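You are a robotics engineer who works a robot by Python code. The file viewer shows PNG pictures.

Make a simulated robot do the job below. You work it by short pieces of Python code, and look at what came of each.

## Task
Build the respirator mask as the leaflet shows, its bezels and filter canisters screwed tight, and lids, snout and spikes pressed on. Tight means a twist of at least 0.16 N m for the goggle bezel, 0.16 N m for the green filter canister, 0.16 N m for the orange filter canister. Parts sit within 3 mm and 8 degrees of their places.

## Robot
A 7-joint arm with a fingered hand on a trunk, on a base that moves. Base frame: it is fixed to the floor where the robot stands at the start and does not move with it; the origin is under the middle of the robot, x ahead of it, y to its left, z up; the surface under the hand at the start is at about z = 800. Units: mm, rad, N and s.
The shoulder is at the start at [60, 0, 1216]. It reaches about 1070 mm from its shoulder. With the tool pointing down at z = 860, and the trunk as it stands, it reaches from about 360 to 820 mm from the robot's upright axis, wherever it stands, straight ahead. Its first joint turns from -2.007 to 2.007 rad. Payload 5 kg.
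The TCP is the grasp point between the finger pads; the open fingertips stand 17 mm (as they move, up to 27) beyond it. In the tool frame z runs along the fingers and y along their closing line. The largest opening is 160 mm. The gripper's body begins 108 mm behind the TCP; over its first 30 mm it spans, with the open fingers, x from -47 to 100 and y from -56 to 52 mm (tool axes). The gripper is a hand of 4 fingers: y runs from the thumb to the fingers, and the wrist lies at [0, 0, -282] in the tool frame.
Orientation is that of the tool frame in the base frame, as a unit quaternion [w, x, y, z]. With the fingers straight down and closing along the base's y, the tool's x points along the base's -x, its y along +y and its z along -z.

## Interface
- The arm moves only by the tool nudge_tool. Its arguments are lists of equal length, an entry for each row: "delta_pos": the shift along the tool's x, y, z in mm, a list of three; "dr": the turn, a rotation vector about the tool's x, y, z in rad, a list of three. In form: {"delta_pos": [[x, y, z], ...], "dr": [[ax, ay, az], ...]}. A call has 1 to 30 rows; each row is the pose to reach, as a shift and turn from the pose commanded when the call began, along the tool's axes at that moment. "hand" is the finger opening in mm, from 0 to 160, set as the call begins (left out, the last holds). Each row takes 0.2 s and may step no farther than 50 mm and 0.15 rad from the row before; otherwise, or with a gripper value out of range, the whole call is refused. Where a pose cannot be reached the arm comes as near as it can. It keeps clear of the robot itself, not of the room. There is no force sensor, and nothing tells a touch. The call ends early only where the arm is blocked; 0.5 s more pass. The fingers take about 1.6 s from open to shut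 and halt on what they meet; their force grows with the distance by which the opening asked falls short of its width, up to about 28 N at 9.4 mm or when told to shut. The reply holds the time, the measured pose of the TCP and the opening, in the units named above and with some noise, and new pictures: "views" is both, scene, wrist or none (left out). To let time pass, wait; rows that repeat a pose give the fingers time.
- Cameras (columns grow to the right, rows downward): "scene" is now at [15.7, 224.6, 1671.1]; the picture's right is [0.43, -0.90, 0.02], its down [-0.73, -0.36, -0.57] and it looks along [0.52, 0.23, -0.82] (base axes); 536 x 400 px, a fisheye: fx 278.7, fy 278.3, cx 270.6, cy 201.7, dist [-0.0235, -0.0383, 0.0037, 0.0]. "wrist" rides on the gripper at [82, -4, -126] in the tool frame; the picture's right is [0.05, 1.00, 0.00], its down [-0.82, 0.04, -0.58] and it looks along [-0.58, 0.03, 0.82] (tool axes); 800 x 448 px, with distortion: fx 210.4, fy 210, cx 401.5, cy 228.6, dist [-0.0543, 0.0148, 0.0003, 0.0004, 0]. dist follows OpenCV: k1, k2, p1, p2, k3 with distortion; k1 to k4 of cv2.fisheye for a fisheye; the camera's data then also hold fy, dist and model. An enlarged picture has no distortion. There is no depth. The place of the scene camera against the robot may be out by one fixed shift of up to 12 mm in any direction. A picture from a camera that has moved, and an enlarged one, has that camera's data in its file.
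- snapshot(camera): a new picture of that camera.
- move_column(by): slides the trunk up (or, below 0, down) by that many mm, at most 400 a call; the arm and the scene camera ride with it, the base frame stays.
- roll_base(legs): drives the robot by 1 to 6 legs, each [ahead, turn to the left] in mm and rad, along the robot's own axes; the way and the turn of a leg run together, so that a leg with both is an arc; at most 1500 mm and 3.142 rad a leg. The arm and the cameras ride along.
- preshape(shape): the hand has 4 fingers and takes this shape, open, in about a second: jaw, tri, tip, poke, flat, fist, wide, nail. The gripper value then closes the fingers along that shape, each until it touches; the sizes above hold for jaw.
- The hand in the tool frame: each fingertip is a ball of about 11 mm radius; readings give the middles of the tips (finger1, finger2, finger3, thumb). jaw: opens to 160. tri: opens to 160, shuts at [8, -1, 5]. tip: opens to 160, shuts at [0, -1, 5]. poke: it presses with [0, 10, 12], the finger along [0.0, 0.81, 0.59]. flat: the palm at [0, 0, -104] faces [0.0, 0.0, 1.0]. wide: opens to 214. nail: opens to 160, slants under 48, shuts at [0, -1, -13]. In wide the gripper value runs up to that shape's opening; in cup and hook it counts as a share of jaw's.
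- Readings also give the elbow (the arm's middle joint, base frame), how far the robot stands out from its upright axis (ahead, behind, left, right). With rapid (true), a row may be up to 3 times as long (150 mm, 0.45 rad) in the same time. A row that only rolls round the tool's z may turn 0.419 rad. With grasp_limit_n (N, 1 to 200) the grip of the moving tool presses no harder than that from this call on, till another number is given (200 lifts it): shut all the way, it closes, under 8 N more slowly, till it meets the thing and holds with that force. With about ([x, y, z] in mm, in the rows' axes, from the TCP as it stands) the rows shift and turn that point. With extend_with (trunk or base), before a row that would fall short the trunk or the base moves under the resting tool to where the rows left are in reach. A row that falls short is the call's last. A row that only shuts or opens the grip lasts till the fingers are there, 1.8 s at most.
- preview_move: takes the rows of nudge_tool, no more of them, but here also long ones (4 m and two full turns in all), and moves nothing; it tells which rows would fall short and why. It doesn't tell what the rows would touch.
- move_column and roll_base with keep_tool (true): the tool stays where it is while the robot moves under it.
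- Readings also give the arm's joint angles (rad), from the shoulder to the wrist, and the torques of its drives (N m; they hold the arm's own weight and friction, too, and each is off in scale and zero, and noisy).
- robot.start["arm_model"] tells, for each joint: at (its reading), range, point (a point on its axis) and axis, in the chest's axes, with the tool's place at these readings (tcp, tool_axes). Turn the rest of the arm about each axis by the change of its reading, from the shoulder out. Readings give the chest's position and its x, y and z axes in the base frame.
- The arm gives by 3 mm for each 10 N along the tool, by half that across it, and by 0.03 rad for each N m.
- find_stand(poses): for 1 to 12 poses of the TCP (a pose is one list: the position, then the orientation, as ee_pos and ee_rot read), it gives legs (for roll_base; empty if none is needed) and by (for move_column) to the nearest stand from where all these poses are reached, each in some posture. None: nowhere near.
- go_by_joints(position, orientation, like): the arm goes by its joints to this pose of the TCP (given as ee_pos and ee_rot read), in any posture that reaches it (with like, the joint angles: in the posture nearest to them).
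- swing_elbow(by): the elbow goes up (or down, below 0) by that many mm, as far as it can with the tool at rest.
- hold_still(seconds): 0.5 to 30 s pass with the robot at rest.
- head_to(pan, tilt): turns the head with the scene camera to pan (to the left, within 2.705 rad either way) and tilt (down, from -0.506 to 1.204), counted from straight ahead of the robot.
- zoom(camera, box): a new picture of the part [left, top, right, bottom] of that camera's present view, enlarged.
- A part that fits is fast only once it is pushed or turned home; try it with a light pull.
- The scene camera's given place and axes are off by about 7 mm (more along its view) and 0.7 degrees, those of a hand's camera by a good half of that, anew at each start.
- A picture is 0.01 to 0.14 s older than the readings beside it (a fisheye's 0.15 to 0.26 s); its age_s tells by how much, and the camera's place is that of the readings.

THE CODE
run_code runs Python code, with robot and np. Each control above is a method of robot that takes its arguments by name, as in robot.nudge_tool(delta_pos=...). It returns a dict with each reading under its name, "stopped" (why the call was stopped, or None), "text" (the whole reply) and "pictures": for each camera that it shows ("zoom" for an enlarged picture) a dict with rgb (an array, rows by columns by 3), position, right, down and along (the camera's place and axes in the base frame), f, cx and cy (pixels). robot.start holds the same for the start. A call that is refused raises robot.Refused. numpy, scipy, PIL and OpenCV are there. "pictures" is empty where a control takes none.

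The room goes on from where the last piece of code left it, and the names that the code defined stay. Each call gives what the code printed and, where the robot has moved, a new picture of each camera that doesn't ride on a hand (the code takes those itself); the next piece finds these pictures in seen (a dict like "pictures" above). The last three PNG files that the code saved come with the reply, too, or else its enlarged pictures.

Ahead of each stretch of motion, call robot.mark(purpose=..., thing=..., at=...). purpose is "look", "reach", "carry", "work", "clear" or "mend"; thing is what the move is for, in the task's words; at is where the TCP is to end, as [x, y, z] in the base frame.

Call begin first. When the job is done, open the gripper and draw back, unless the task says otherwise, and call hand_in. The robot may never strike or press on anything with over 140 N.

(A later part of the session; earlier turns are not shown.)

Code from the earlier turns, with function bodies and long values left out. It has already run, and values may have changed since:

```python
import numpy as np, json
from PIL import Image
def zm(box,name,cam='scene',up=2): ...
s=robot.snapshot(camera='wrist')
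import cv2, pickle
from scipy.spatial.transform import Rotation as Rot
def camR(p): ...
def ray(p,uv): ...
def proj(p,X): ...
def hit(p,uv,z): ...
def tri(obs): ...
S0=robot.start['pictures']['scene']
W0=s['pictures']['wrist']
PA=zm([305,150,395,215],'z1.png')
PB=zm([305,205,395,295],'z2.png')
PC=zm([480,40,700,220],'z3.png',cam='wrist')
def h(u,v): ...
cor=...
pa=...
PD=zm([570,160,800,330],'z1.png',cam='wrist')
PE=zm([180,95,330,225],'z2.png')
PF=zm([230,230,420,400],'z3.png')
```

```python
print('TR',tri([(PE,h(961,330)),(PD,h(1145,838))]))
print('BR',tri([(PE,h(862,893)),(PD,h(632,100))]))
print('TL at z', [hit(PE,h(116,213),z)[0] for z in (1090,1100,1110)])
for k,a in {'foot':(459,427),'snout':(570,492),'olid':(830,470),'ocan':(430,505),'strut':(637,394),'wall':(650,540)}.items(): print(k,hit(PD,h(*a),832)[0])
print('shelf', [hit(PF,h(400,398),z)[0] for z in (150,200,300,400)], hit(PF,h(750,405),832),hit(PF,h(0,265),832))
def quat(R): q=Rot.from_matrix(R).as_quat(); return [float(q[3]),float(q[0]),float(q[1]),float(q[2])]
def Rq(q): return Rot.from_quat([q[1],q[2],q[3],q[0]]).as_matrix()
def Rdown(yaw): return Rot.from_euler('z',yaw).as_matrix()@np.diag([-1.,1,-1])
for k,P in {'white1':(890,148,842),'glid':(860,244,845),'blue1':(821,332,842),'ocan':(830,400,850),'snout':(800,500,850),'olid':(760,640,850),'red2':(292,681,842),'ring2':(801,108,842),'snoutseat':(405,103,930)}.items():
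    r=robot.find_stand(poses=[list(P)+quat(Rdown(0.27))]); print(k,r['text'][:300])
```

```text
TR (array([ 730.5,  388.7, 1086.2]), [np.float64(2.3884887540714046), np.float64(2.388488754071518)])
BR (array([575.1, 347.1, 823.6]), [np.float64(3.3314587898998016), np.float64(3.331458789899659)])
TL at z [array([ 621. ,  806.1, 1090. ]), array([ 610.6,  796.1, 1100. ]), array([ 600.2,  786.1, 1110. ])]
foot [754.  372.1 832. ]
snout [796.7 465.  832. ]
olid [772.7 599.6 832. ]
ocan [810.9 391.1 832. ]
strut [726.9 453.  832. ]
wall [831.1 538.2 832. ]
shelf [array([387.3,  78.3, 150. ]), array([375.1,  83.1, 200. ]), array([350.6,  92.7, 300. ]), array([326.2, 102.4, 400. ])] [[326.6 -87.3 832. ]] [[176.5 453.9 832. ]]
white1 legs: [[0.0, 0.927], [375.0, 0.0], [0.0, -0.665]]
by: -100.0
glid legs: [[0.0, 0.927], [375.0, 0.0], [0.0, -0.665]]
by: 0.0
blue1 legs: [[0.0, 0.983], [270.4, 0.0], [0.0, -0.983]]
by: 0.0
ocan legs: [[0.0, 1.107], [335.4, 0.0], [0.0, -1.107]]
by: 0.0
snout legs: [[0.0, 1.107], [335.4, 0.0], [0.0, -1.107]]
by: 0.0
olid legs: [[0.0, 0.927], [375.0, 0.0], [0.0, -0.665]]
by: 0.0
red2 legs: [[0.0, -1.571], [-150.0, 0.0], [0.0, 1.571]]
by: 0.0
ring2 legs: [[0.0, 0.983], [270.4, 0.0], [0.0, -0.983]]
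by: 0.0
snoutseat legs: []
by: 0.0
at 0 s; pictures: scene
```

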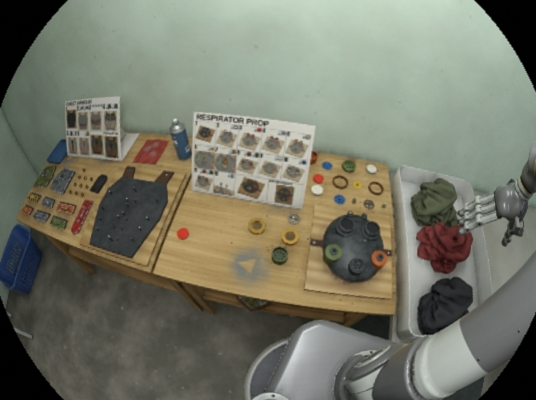

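```python
TH=0.275
def stand_of(r):
    x=y=th=0
    for a,t in (r.get('legs') or []):
        x+=a*np.cos(th+t/2);y+=a*np.sin(th+t/2);th+=t
    return (round(x),round(y),round(th,3),r.get('by'),'n',round(x*np.cos(TH)+y*np.sin(TH)),'t',round(-x*np.sin(TH)+y*np.cos(TH))) if r.get('legs') is not None else None
Q=quat(Rdown(TH))
pts={'white1':(890,148,842),'glid':(860,244,845),'blue1':(821,332,842),'ocan':(820,395,850),'snout':(797,465,850),'olid':(773,600,850),'red2':(292,681,842),'ring2':(801,108,842),'ring1':(761,255,842),'snoutseat':(405,103,930),'gR':(541,93,930),'gL':(520,179,930),'onip':(459,38,930),'gnip':(422,187,930),'gcan':(367,342,850)}
for ks in (['ring2','gR'],['ring2','gR','gL','red2'],['white1','onip'],['white1','onip','gnip','snoutseat'],['snout','snoutseat'],['olid','onip'],['white1','glid','ocan','snout','olid','red2','snoutseat','gR','onip','gnip','gcan']):
    r=robot.find_stand(poses=[list(pts[k])+Q for k in ks]); print(ks,stand_of(r))
PG=zm([150,250,290,350],'z1.png')
```

```text
['ring2', 'gR'] (150, 225, 0.0, 0.0, 'n', 205, 't', 176)
['ring2', 'gR', 'gL', 'red2'] (150, 225, 0.0, 0.0, 'n', 205, 't', 176)
['white1', 'onip'] (225, 300, 0.262, 0.0, 'n', 298, 't', 228)
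['white1', 'onip', 'gnip', 'snoutseat'] (150, 300, 1.048, -100.0, 'n', 226, 't', 248)
['snout', 'snoutseat'] (150, 300, 0.262, -100.0, 'n', 226, 't', 248)
['olid', 'onip'] (150, 300, 0.0, 0.0, 'n', 226, 't', 248)
['white1', 'glid', 'ocan', 'snout', 'olid', 'red2', 'snoutseat', 'gR', 'onip', 'gnip', 'gcan'] None
z1.png 3.16 times; it has an f, cx and cy of its own (536, 536, 3)
at 0 s; pictures: scene, z1.png
```

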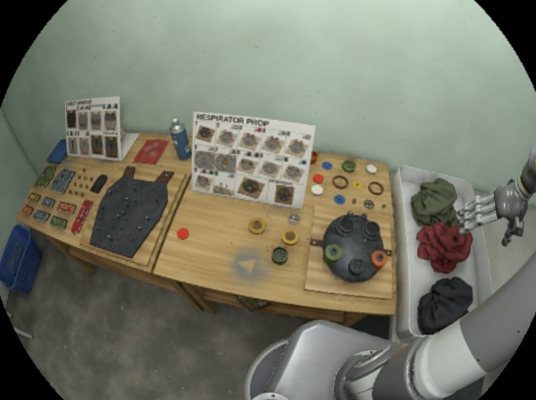

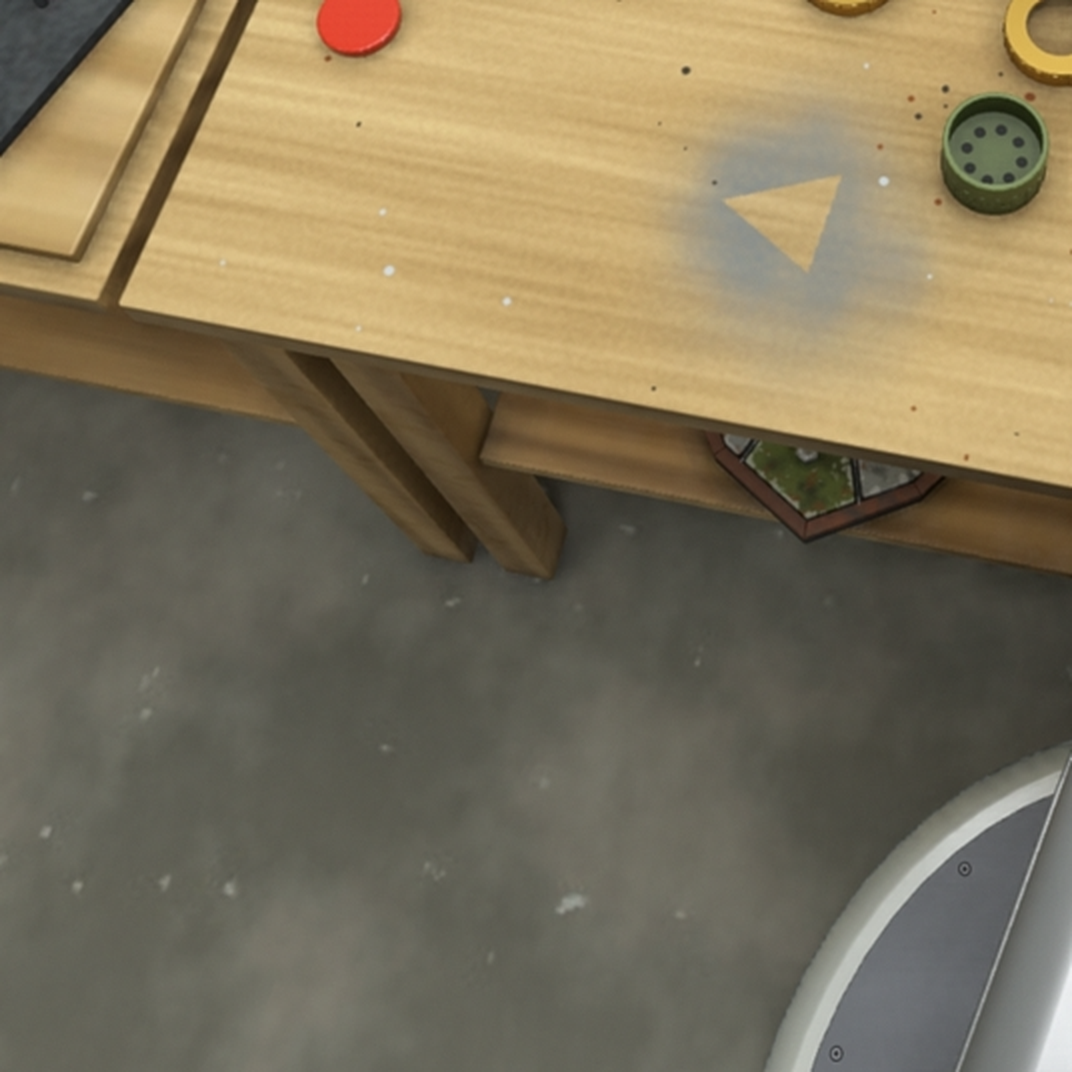

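```python
def nt(P):
    P=np.atleast_2d(P); c,s_=np.cos(TH),np.sin(TH)
    return np.c_[P[:,0]*c+P[:,1]*s_,-P[:,0]*s_+P[:,1]*c,P[:,2]].squeeze()
def xy(n,t,z):
    c,s_=np.cos(TH),np.sin(TH); return np.array([n*c-t*s_,n*s_+t*c,z])
print('table corner L',nt(hit(PG,h(120,305),830)),'R',nt(hit(PF,h(750,405),830)))
print('foot',nt(hit(PG,h(550,579),0)),nt(hit(PG,h(508,570),0)),nt(hit(PG,h(565,530),0)))
for z in (200,250,300,350,400,450): print(z,'shelf corner',nt(hit(PG,h(482,458),z)),nt(hit(PF,h(510,412),z)),'item',nt(hit(PG,h(806,540),z+15)))
for z in (100,150,200,250): print(z,'base rim',[hit(PF,h(*a),z)[0] for a in ((280,472),(130,590),(72,800))])
for z in (1050,1115): print(z,'chest',[hit(PF,h(*a),z)[0] for a in ((400,396),(290,460),(165,800),(820,575))])
for z in (750,800): print(z,'cab',[nt(hit(PF,h(*a),z)) for a in ((745,410),(755,540))])
PH=zm([340,280,470,400],'z1.png')
```

```text
table corner L [298.6 635.1 830. ] R [ 291.1 -173.6  830. ]
foot [352.2 575.5   0. ] [353.  614.2   0. ] [394.1 574.3   0. ]
200 shelf corner [397.7 612.6 200. ] [ 391.2 -160.2  200. ] item [378.5 340.6 215. ]
250 shelf corner [386.8 599.  250. ] [ 380.5 -147.5  250. ] item [368.1 336.2 265. ]
300 shelf corner [375.8 585.3 300. ] [ 369.7 -134.9  300. ] item [357.7 331.8 315. ]
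350 shelf corner [364.9 571.7 350. ] [ 359.  -122.2  350. ] item [347.4 327.4 365. ]
400 shelf corner [354.  558.1 400. ] [ 348.3 -109.6  400. ] item [337.  322.9 415. ]
450 shelf corner [343.1 544.5 450. ] [337.6 -96.9 450. ] item [326.6 318.5 465. ]
100 base rim [array([246.9, 185.6, 100. ]), array([ 47.5, 302.2, 100. ]), array([-157.1,  269. ,  100. ])]
150 base rim [array([239.5, 186.9, 150. ]), array([ 46.5, 299.8, 150. ]), array([-151.6,  267.6,  150. ])]
200 base rim [array([232.1, 188.1, 200. ]), array([ 45.5, 297.3, 200. ]), array([-146.1,  266.2,  200. ])]
250 base rim [array([224.8, 189.4, 250. ]), array([ 44.5, 294.8, 250. ]), array([-140.6,  264.8,  250. ])]
1050 chest [array([ 168.4,  165.2, 1050. ]), array([ 114.4,  206.7, 1050. ]), array([ -34.9,  204.8, 1050. ]), array([ 181.1,  -50.3, 1050. ])]
1115 chest [array([ 152.4,  171.4, 1115. ]), array([ 104.1,  208.5, 1115. ]), array([ -29.6,  206.8, 1115. ]), array([ 163.8,  -21.5, 1115. ])]
750 cab [array([ 307.1, -205.9,  750. ]), array([ 216.3, -202.4,  750. ])]
800 cab [array([ 294.5, -183.2,  800. ]), array([ 208.6, -179.9,  800. ])]
z1.png 1.74 times; it has an f, cx and cy of its own (536, 536, 3)
at 0 s; pictures: z1.png
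```

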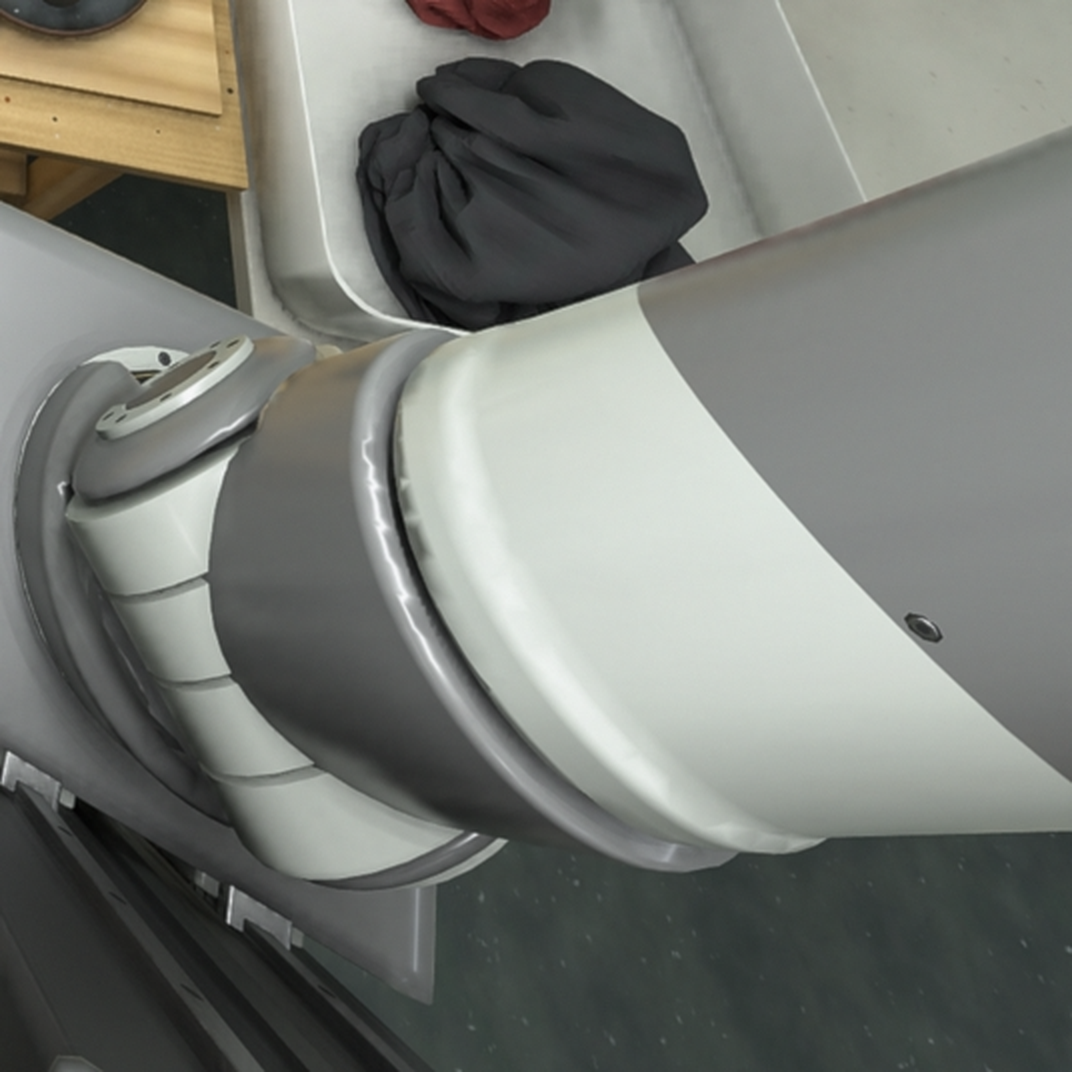

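```python
AM=robot.start['arm_model']
q0=np.array(AM['at']); JR=np.array(AM['range']); JP=np.array(AM['point']); JA=np.array(AM['axis']); JA/=np.linalg.norm(JA,axis=1)[:,None]
def fk(q,allp=False):
    R=np.eye(3);p=np.zeros(3);pts_=[];ax=[]
    for i in range(7):
        pts_.append(R@JP[i]+p);ax.append(R@JA[i])
        Ri=Rot.from_rotvec(JA[i]*(q[i]-q0[i])).as_matrix()
        p=R@(JP[i]-Ri@JP[i])+p;R=R@Ri
    P=R@np.array(AM['tcp'])+p;Rt=R@np.array(AM['tool_axes']).T
    return (P,Rt,np.array(pts_),np.array(ax)) if allp else (P,Rt)
CP=np.array(robot.start['chest position']);CA=np.array(robot.start['chest axes']).T
P,Rt,jp,ja=fk(np.array(robot.start['joint angles']),True)
print(CP+CA@P,(CA@Rt).round(3)); print(jp@CA.T+CP)
sh=CP+CA@jp[1]
for q4 in (0.035,0.3,0.6,1.0,2.0,2.4,2.565):
    q=q0.copy();q[3]=q4;_,_,j,_=fk(q,True);print(q4,np.linalg.norm(j[5]-j[1]))
for k,v in pts.items(): print(k,nt(np.array(v,float)))
print('white table',[nt(hit(W0,h(*a),800)) for a in ((0,105),(380,33))])
import itertools
for n,t,hd in [(150,200,TH),(150,230,TH),(180,230,TH),(180,230,0.0),(150,180,0.0),(200,230,TH)]:
    b=xy(n,t,0); S=b+np.array([60*np.cos(hd),60*np.sin(hd),1216])
    print((n,t,round(hd,2)),{k:int(np.linalg.norm(np.array(v)+[0,0,282]-S)) for k,v in pts.items()})
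```

```text
[ 501.1 -228.7 1153.6] [[-1. -0.  0.]
 [-0.  1.  0.]
 [-0.  0. -1.]]
[[  59.3    0.5 1115.2]
 [  59.3    0.6 1215.3]
 [  81.7  -17.6 1327.6]
 [ 168.5  -76.6 1580.4]
 [ 285.3 -133.4 1557.8]
 [ 500.8 -233.5 1435.2]
 [ 500.8 -232.3 1365.3]]
0.035 781.1674625601765
0.3 782.9684122725263
0.6 768.4517366610067
1.0 722.3650413088886
2.0 487.98489833339096
2.4 356.39009253586624
2.565 297.6520160184664
white1 [896.7 -99.2 842. ]
glid [893.9   1.3 845. ]
blue1 [880.3  96.6 842. ]
ocan [896.4 157.5 850. ]
snout [893.3 231.1 850. ]
olid [906.9 367.5 850. ]
red2 [466.  576.1 842. ]
ring2 [ 800.2 -113.6  842. ]
ring1 [801.7  38.8 842. ]
snoutseat [417.8 -10.8 930. ]
gR [545.9 -57.4 930. ]
gL [549.1  31.1 930. ]
onip [452.1 -88.1 930. ]
gnip [456.9  65.4 930. ]
gcan [446.1 229.5 850. ]
white table [array([ 158.5, -998.4,  800. ]), array([ 171.6, -649.1,  800. ])]
(150, 200, 0.28) {'white1': 754, 'glid': 717, 'blue1': 684, 'ocan': 692, 'snout': 689, 'olid': 721, 'red2': 464, 'ring2': 674, 'ring1': 620, 'snoutseat': 296, 'gR': 423, 'gL': 378, 'onip': 376, 'gnip': 281, 'gcan': 252}
(150, 230, 0.28) {'white1': 767, 'glid': 726, 'blue1': 689, 'ocan': 695, 'snout': 688, 'olid': 715, 'red2': 440, 'ring2': 689, 'ring1': 628, 'snoutseat': 318, 'gR': 442, 'gL': 393, 'onip': 399, 'gnip': 296, 'gcan': 250}
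(180, 230, 0.28) {'white1': 740, 'glid': 698, 'blue1': 660, 'ocan': 665, 'snout': 658, 'olid': 686, 'red2': 423, 'ring2': 663, 'ring1': 600, 'snoutseat': 299, 'gR': 419, 'gL': 367, 'onip': 382, 'gnip': 272, 'gcan': 222}
(180, 230, 0.0) {'white1': 735, 'glid': 695, 'blue1': 659, 'ocan': 666, 'snout': 661, 'olid': 691, 'red2': 438, 'ring2': 657, 'ring1': 597, 'snoutseat': 287, 'gR': 410, 'gL': 360, 'onip': 370, 'gnip': 264, 'gcan': 225}
(150, 180, 0.0) {'white1': 743, 'glid': 710, 'blue1': 682, 'ocan': 693, 'snout': 693, 'olid': 733, 'red2': 495, 'ring2': 660, 'ring1': 613, 'snoutseat': 273, 'gR': 404, 'gL': 366, 'onip': 350, 'gnip': 267, 'gcan': 261}
(200, 230, 0.28) {'white1': 722, 'glid': 679, 'blue1': 641, 'ocan': 646, 'snout': 638, 'olid': 666, 'red2': 413, 'ring2': 646, 'ring1': 581, 'snoutseat': 287, 'gR': 405, 'gL': 350, 'onip': 371, 'gnip': 256, 'gcan': 204}
at 0 s; pictures: none, as the robot has not moved
```

```python
DB=[]
def grab(cam,box,tag):
    z=robot.zoom(camera=cam,box=[float(b) for b in box]); p=dict(z['pictures']['zoom']); p['cam']=cam;p['tag']=tag
    p['rd']={k:v for k,v in z.items() if k not in('pictures','text')}
    DB.append(p); return p
p=grab('scene',[305,150,395,240],'s0'); print(p['rd'],p['position'],p['along'])
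for b in ([305,205,395,295],[235,200,325,290],[150,200,240,290],[280,140,370,230]): grab('scene',b,'s0')
for b in ([480,40,700,200],[600,20,800,160],[560,180,720,290]): p=grab('wrist',b,'w0')
print(p['position'],p['along'])
for i in range(4):
    r=robot.snapshot(camera='wrist'); print(r['text'][:200], r['pictures']['wrist']['position'], r['pictures']['wrist']['along'].round(4).tolist())
print(r.keys())
```

```text
{'stopped': None, '5.27 times; it has an f, cx and cy of its own': ''} [  15.7  224.6 1671.1] [ 0.5  0.2 -0.8]
[ 421.  -212.2 1285.4] [ 0.6  0.  -0.8]
taken [ 421.  -212.2 1285.4] [0.5774, 0.028, -0.816]
taken [ 421.  -212.2 1285.4] [0.5774, 0.028, -0.816]
taken [ 421.  -212.2 1285.4] [0.5774, 0.028, -0.816]
taken [ 421.  -212.2 1285.4] [0.5774, 0.028, -0.816]
dict_keys(['stopped', 'text', 'taken', 'pictures'])
at 0 s; pictures: 042_zoom.png, 043_zoom.png, 044_zoom.png
```

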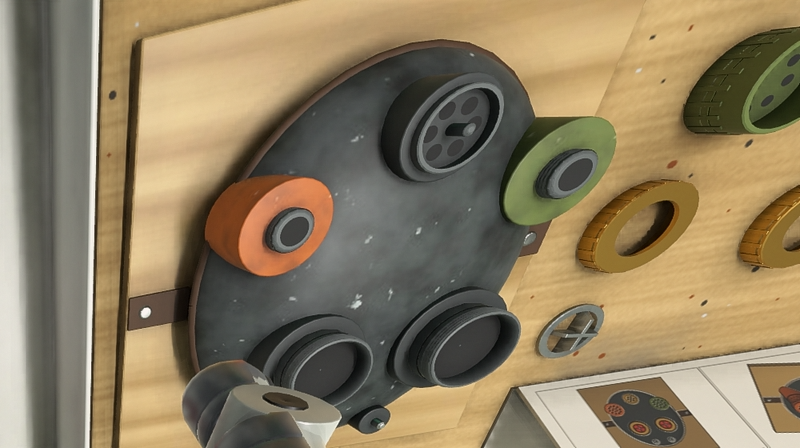

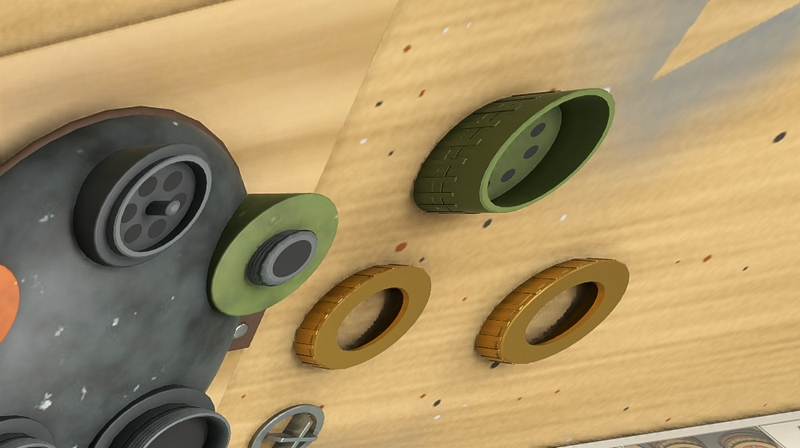

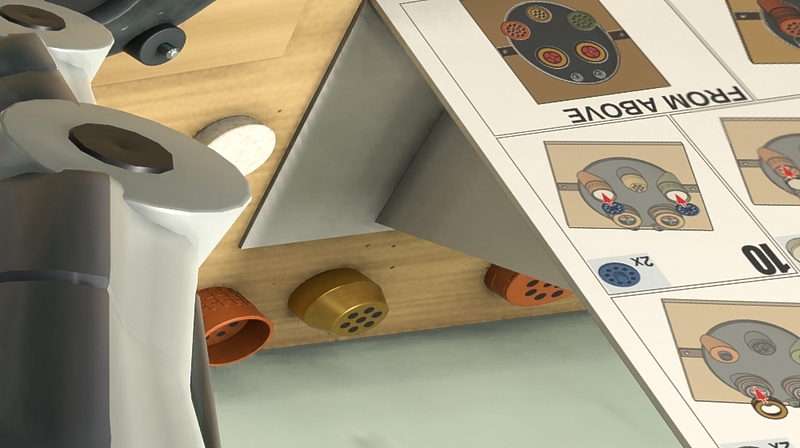

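```python
b=xy(120,220,0); a=np.arctan2(b[1]-0.8,b[0]-1.5); d=np.hypot(b[0]-1.5,b[1]-0.8)
robot.mark(purpose='reach',thing='goggle ring',at=[float(v) for v in xy(620,11,1162)])
r=robot.roll_base(legs=[[0,float(a+0.003)],[float(d),0],[0,float(TH-a)]])
print(r['text']); LAST=r
```

```text
t: 8.0
ee_pos: [596.5, 157.3, 1160.4]
ee_rot: [0.001, -0.123, 0.992, 0.0]
grip_width: 160.2
shape: jaw
fingertips: [[29.7, 90.2, 6.2], [0.3, 89.9, 5.7], [-30.0, 89.7, 5.7], [-0.2, -92.0, 3.9]]
joint angles: [0.649, 0.216, 0.236, 1.833, -0.417, 1.292, -2.325]
joint torques: [-1.56, -21.38, 1.76, -10.15, -0.17, 0.11, -0.02]
elbow: [231.7, 214.7, 1583.5]
trunk travel left (down, up): [-825.0, 165.0]
robot x, y, heading: [56.2, 240.1, 0.25]
stands out: [568.0, 302.0, 345.0, 345.0]
chest position: [58.4, 239.3, 1215.9]
chest axes: [[0.9701, 0.2429, -0.0003], [-0.2429, 0.9701, 0.0], [0.0003, 0.0001, 1.0]]
head pan, tilt: [0.445, 0.951]
at 8 s; pictures: scene
```

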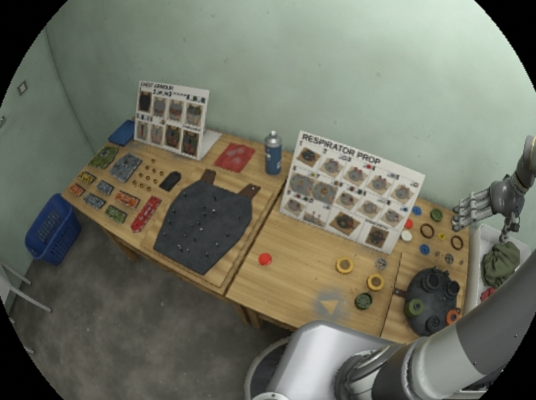

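```python
robot.mark(purpose='look',thing='mask and parts',at=[float(v) for v in LAST['ee_pos']])
r=robot.head_to(pan=-0.6,tilt=0.9); print(r['text']); LAST=r
S1=r['pictures']['scene']; print({a:b for a,b in S1.items() if a!='rgb'})
s=robot.snapshot(camera='wrist');W1=s['pictures']['wrist']
Image.fromarray(W1['rgb']).resize((1600,896),Image.LANCZOS).save('z1.png')
def camtool(p,r):
    R=Rq(r['ee_rot']); return R.T@(p['position']-np.array(r['ee_pos'])), R.T@camR(p)
for p,rr in ((W0,robot.start),(W1,r)):
    a,b=camtool(p,rr); print(a,b.round(4).tolist())
```

```text
t: 9.7
ee_pos: [596.4, 157.4, 1160.5]
ee_rot: [0.001, -0.123, 0.992, 0.0]
grip_width: 160.2
shape: jaw
fingertips: [[29.7, 90.2, 6.2], [0.3, 89.9, 5.7], [-30.0, 89.7, 5.7], [-0.2, -92.0, 3.9]]
joint angles: [0.649, 0.216, 0.236, 1.833, -0.419, 1.292, -2.325]
joint torques: [-1.12, -21.59, 1.86, -9.77, -0.04, 0.05, -0.08]
elbow: [231.7, 214.7, 1583.5]
trunk travel left (down, up): [-825.0, 165.0]
robot x, y, heading: [56.3, 240.1, 0.25]
stands out: [567.0, 302.0, 345.0, 345.0]
chest position: [58.1, 239.2, 1215.9]
chest axes: [[0.9699, 0.2436, 0.0], [-0.2436, 0.9699, 0.0], [0.0001, 0.0, 1.0]]
head pan, tilt: [-0.6, 0.902]
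{'position': array([  44.4,  344.7, 1676.8]), 'right': array([-0.3, -0.9,  0. ]), 'down': array([-0.7,  0.3, -0.6]), 'along': array([ 0.6, -0.2, -0.8]), 'f': 278.7, 'cx': 270.6, 'cy': 201.7, 'fy': 278.3, 'dist': array([-0., -0.,  0.,  0.]), 'model': 'fisheye', 'age_s': 0.171}
[  80.1   -3.5 -124. ] [[0.0522, -0.816, -0.5758], [0.9987, 0.043, 0.0296], [0.0006, -0.5766, 0.8171]]
[  81.9   -5.3 -123.5] [[0.0517, -0.8162, -0.5756], [0.9987, 0.0427, 0.029], [0.001, -0.5764, 0.8172]]
at 10 s; pictures: scene, z1.png
```

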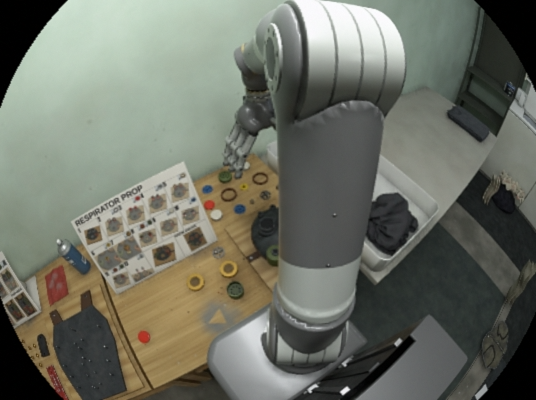

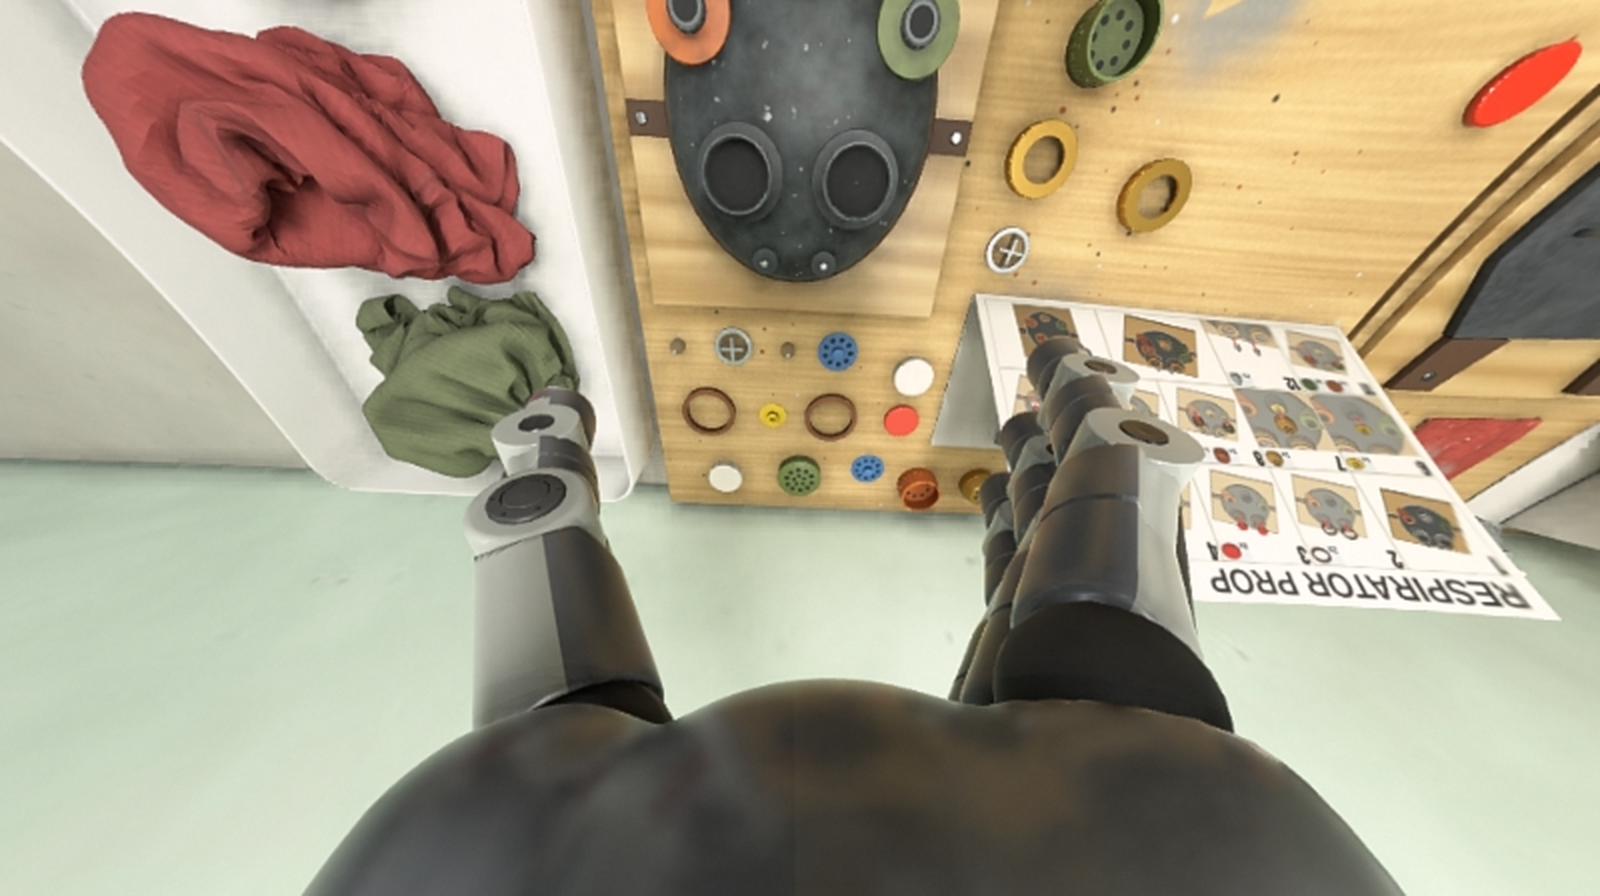

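```python
import time
t0=time.time()
def look(P,half,tag,cam='wrist',base=None):
    """zoom centred on base-frame point P; half = half width in pixels of the plain picture"""
    if base is None: base=robot.snapshot(camera=cam)['pictures'][cam]
    u,v=proj(base,P)[0]; H,W=base['rgb'].shape[:2]
    hv=half*(448/800 if cam=='wrist' else 1)
    u=np.clip(u,half,W-half);v=np.clip(v,hv,H-hv)
    p=grab(cam,[u-half,v-hv,u+half,v+hv],tag); p['ee']=(np.array(LAST['ee_pos']),Rq(LAST['ee_rot'])); return p
T1=[]
for n,t in [(470,-10),(560,-10),(720,-70),(800,-70),(890,-50),(730,90),(850,120),(560,230),(470,260),(560,330),(466,576)]:
    T1.append(look(xy(n,t,900 if (n<600 and t<100) else 830),67,'w1',base=W1))
print(time.time()-t0)
def sheet(ps,name,cols=2,sc=1):
    ims=[p['rgb'] if isinstance(p,dict) else p for p in ps]
    H=max(i.shape[0] for i in ims);W=max(i.shape[1] for i in ims)
    rows=(len(ims)+cols-1)//cols; S=np.zeros((rows*H,cols*W,3),np.uint8)
    for k,i in enumerate(ims): S[k//cols*H:k//cols*H+i.shape[0],k%cols*W:k%cols*W+i.shape[1]]=i
    im=Image.fromarray(S)
    if sc!=1: im=im.resize((int(im.width*sc),int(im.height*sc)),Image.LANCZOS)
    im.save(name)
sheet(T1[:6],'z1.png');sheet(T1[6:],'z2.png')
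```

```text
7.950458765029907
at 10 s; pictures: z1.png, z2.png
```

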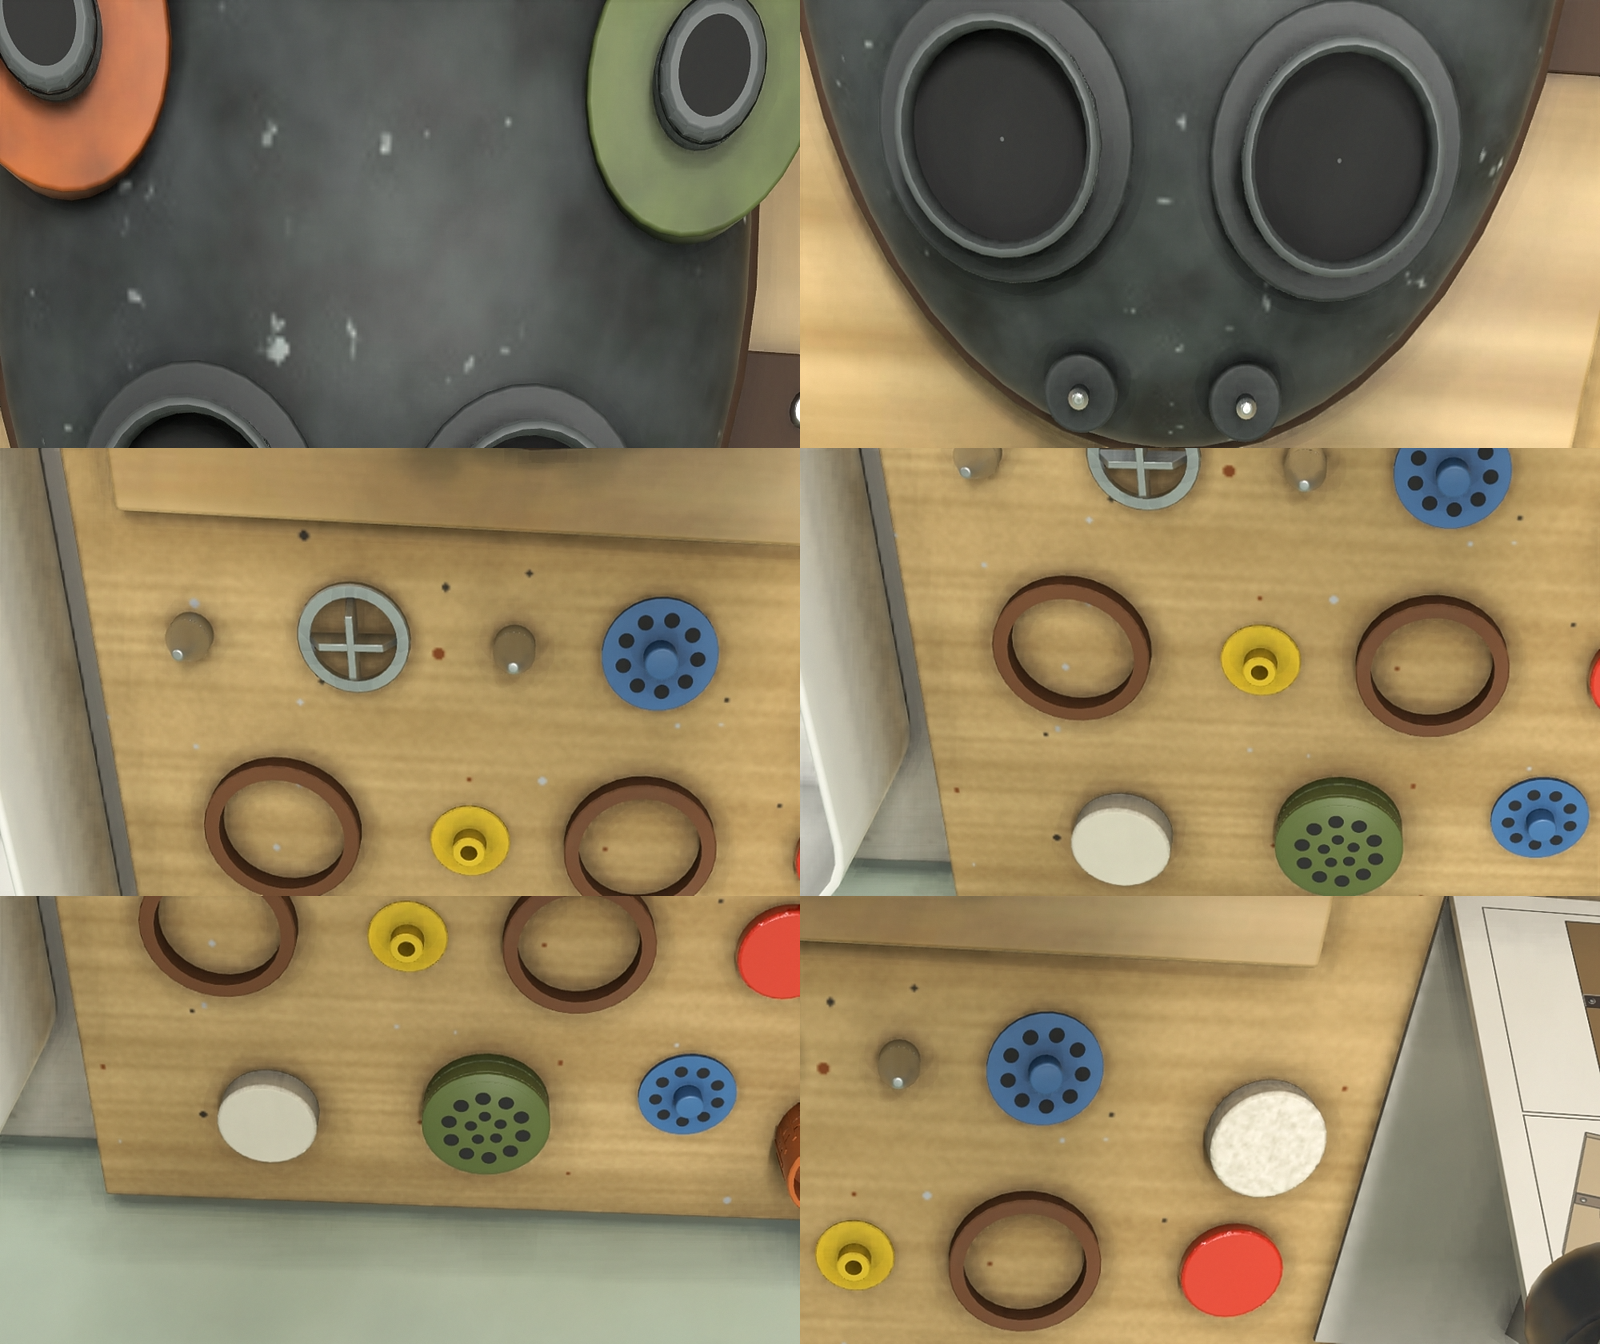

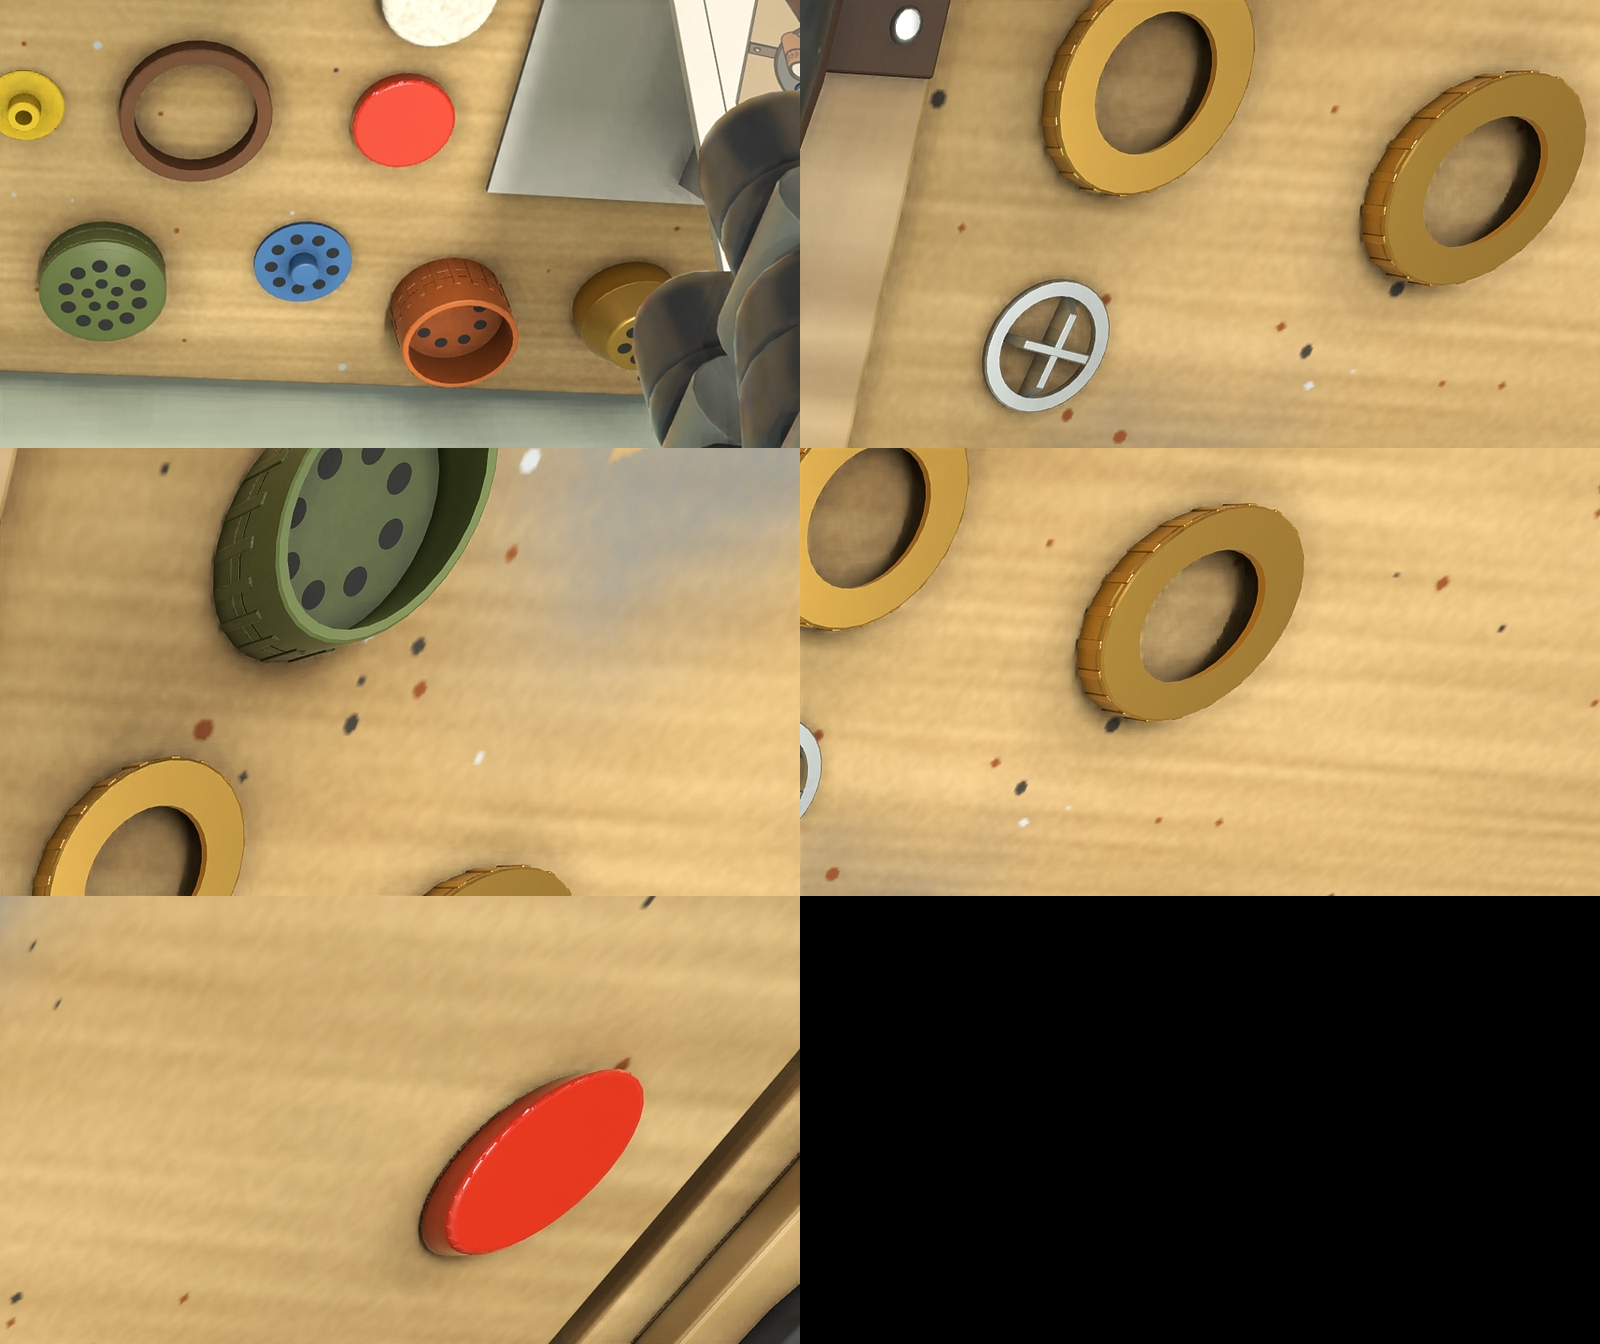

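```python
robot.mark(purpose='reach',thing='goggle ring',at=[float(v) for v in xy(802,39,842)])
r=robot.preshape(shape='nail'); print(r['text']); LAST=r
s=robot.snapshot(camera='wrist');W1b=s['pictures']['wrist']
Image.fromarray(W1b['rgb']).resize((1600,896),Image.LANCZOS).save('z1.png')
zm([190,80,290,180],'z2.png')
a,b=camtool(W1b,r); print(a,b.round(4).tolist())
```

```text
t: 10.6
ee_pos: [596.4, 157.4, 1160.6]
ee_rot: [0.001, -0.123, 0.992, 0.0]
grip_width: 160.2
shape: nail
fingertips: [[30.1, 120.8, -12.2], [0.3, 89.9, 5.7], [-30.4, 121.4, -11.9], [0.3, -92.5, 4.3]]
joint angles: [0.651, 0.216, 0.236, 1.833, -0.419, 1.292, -2.325]
joint torques: [-1.12, -21.58, 1.8, -9.98, -0.07, 0.05, -0.05]
elbow: [231.7, 214.7, 1583.5]
trunk travel left (down, up): [-825.0, 165.0]
robot x, y, heading: [56.3, 240.1, 0.25]
stands out: [567.0, 302.0, 345.0, 345.0]
chest position: [58.1, 239.2, 1215.9]
chest axes: [[0.9699, 0.2436, -0.0001], [-0.2436, 0.9699, 0.0], [0.0001, 0.0, 1.0]]
head pan, tilt: [-0.6, 0.902]
z2.png 4.70 times; it has an f, cx and cy of its own (536, 536, 3)
[  81.9   -5.3 -123.5] [[0.0517, -0.8162, -0.5756], [0.9987, 0.0426, 0.0292], [0.0008, -0.5764, 0.8172]]
at 11 s; pictures: scene, z1.png, z2.png
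```

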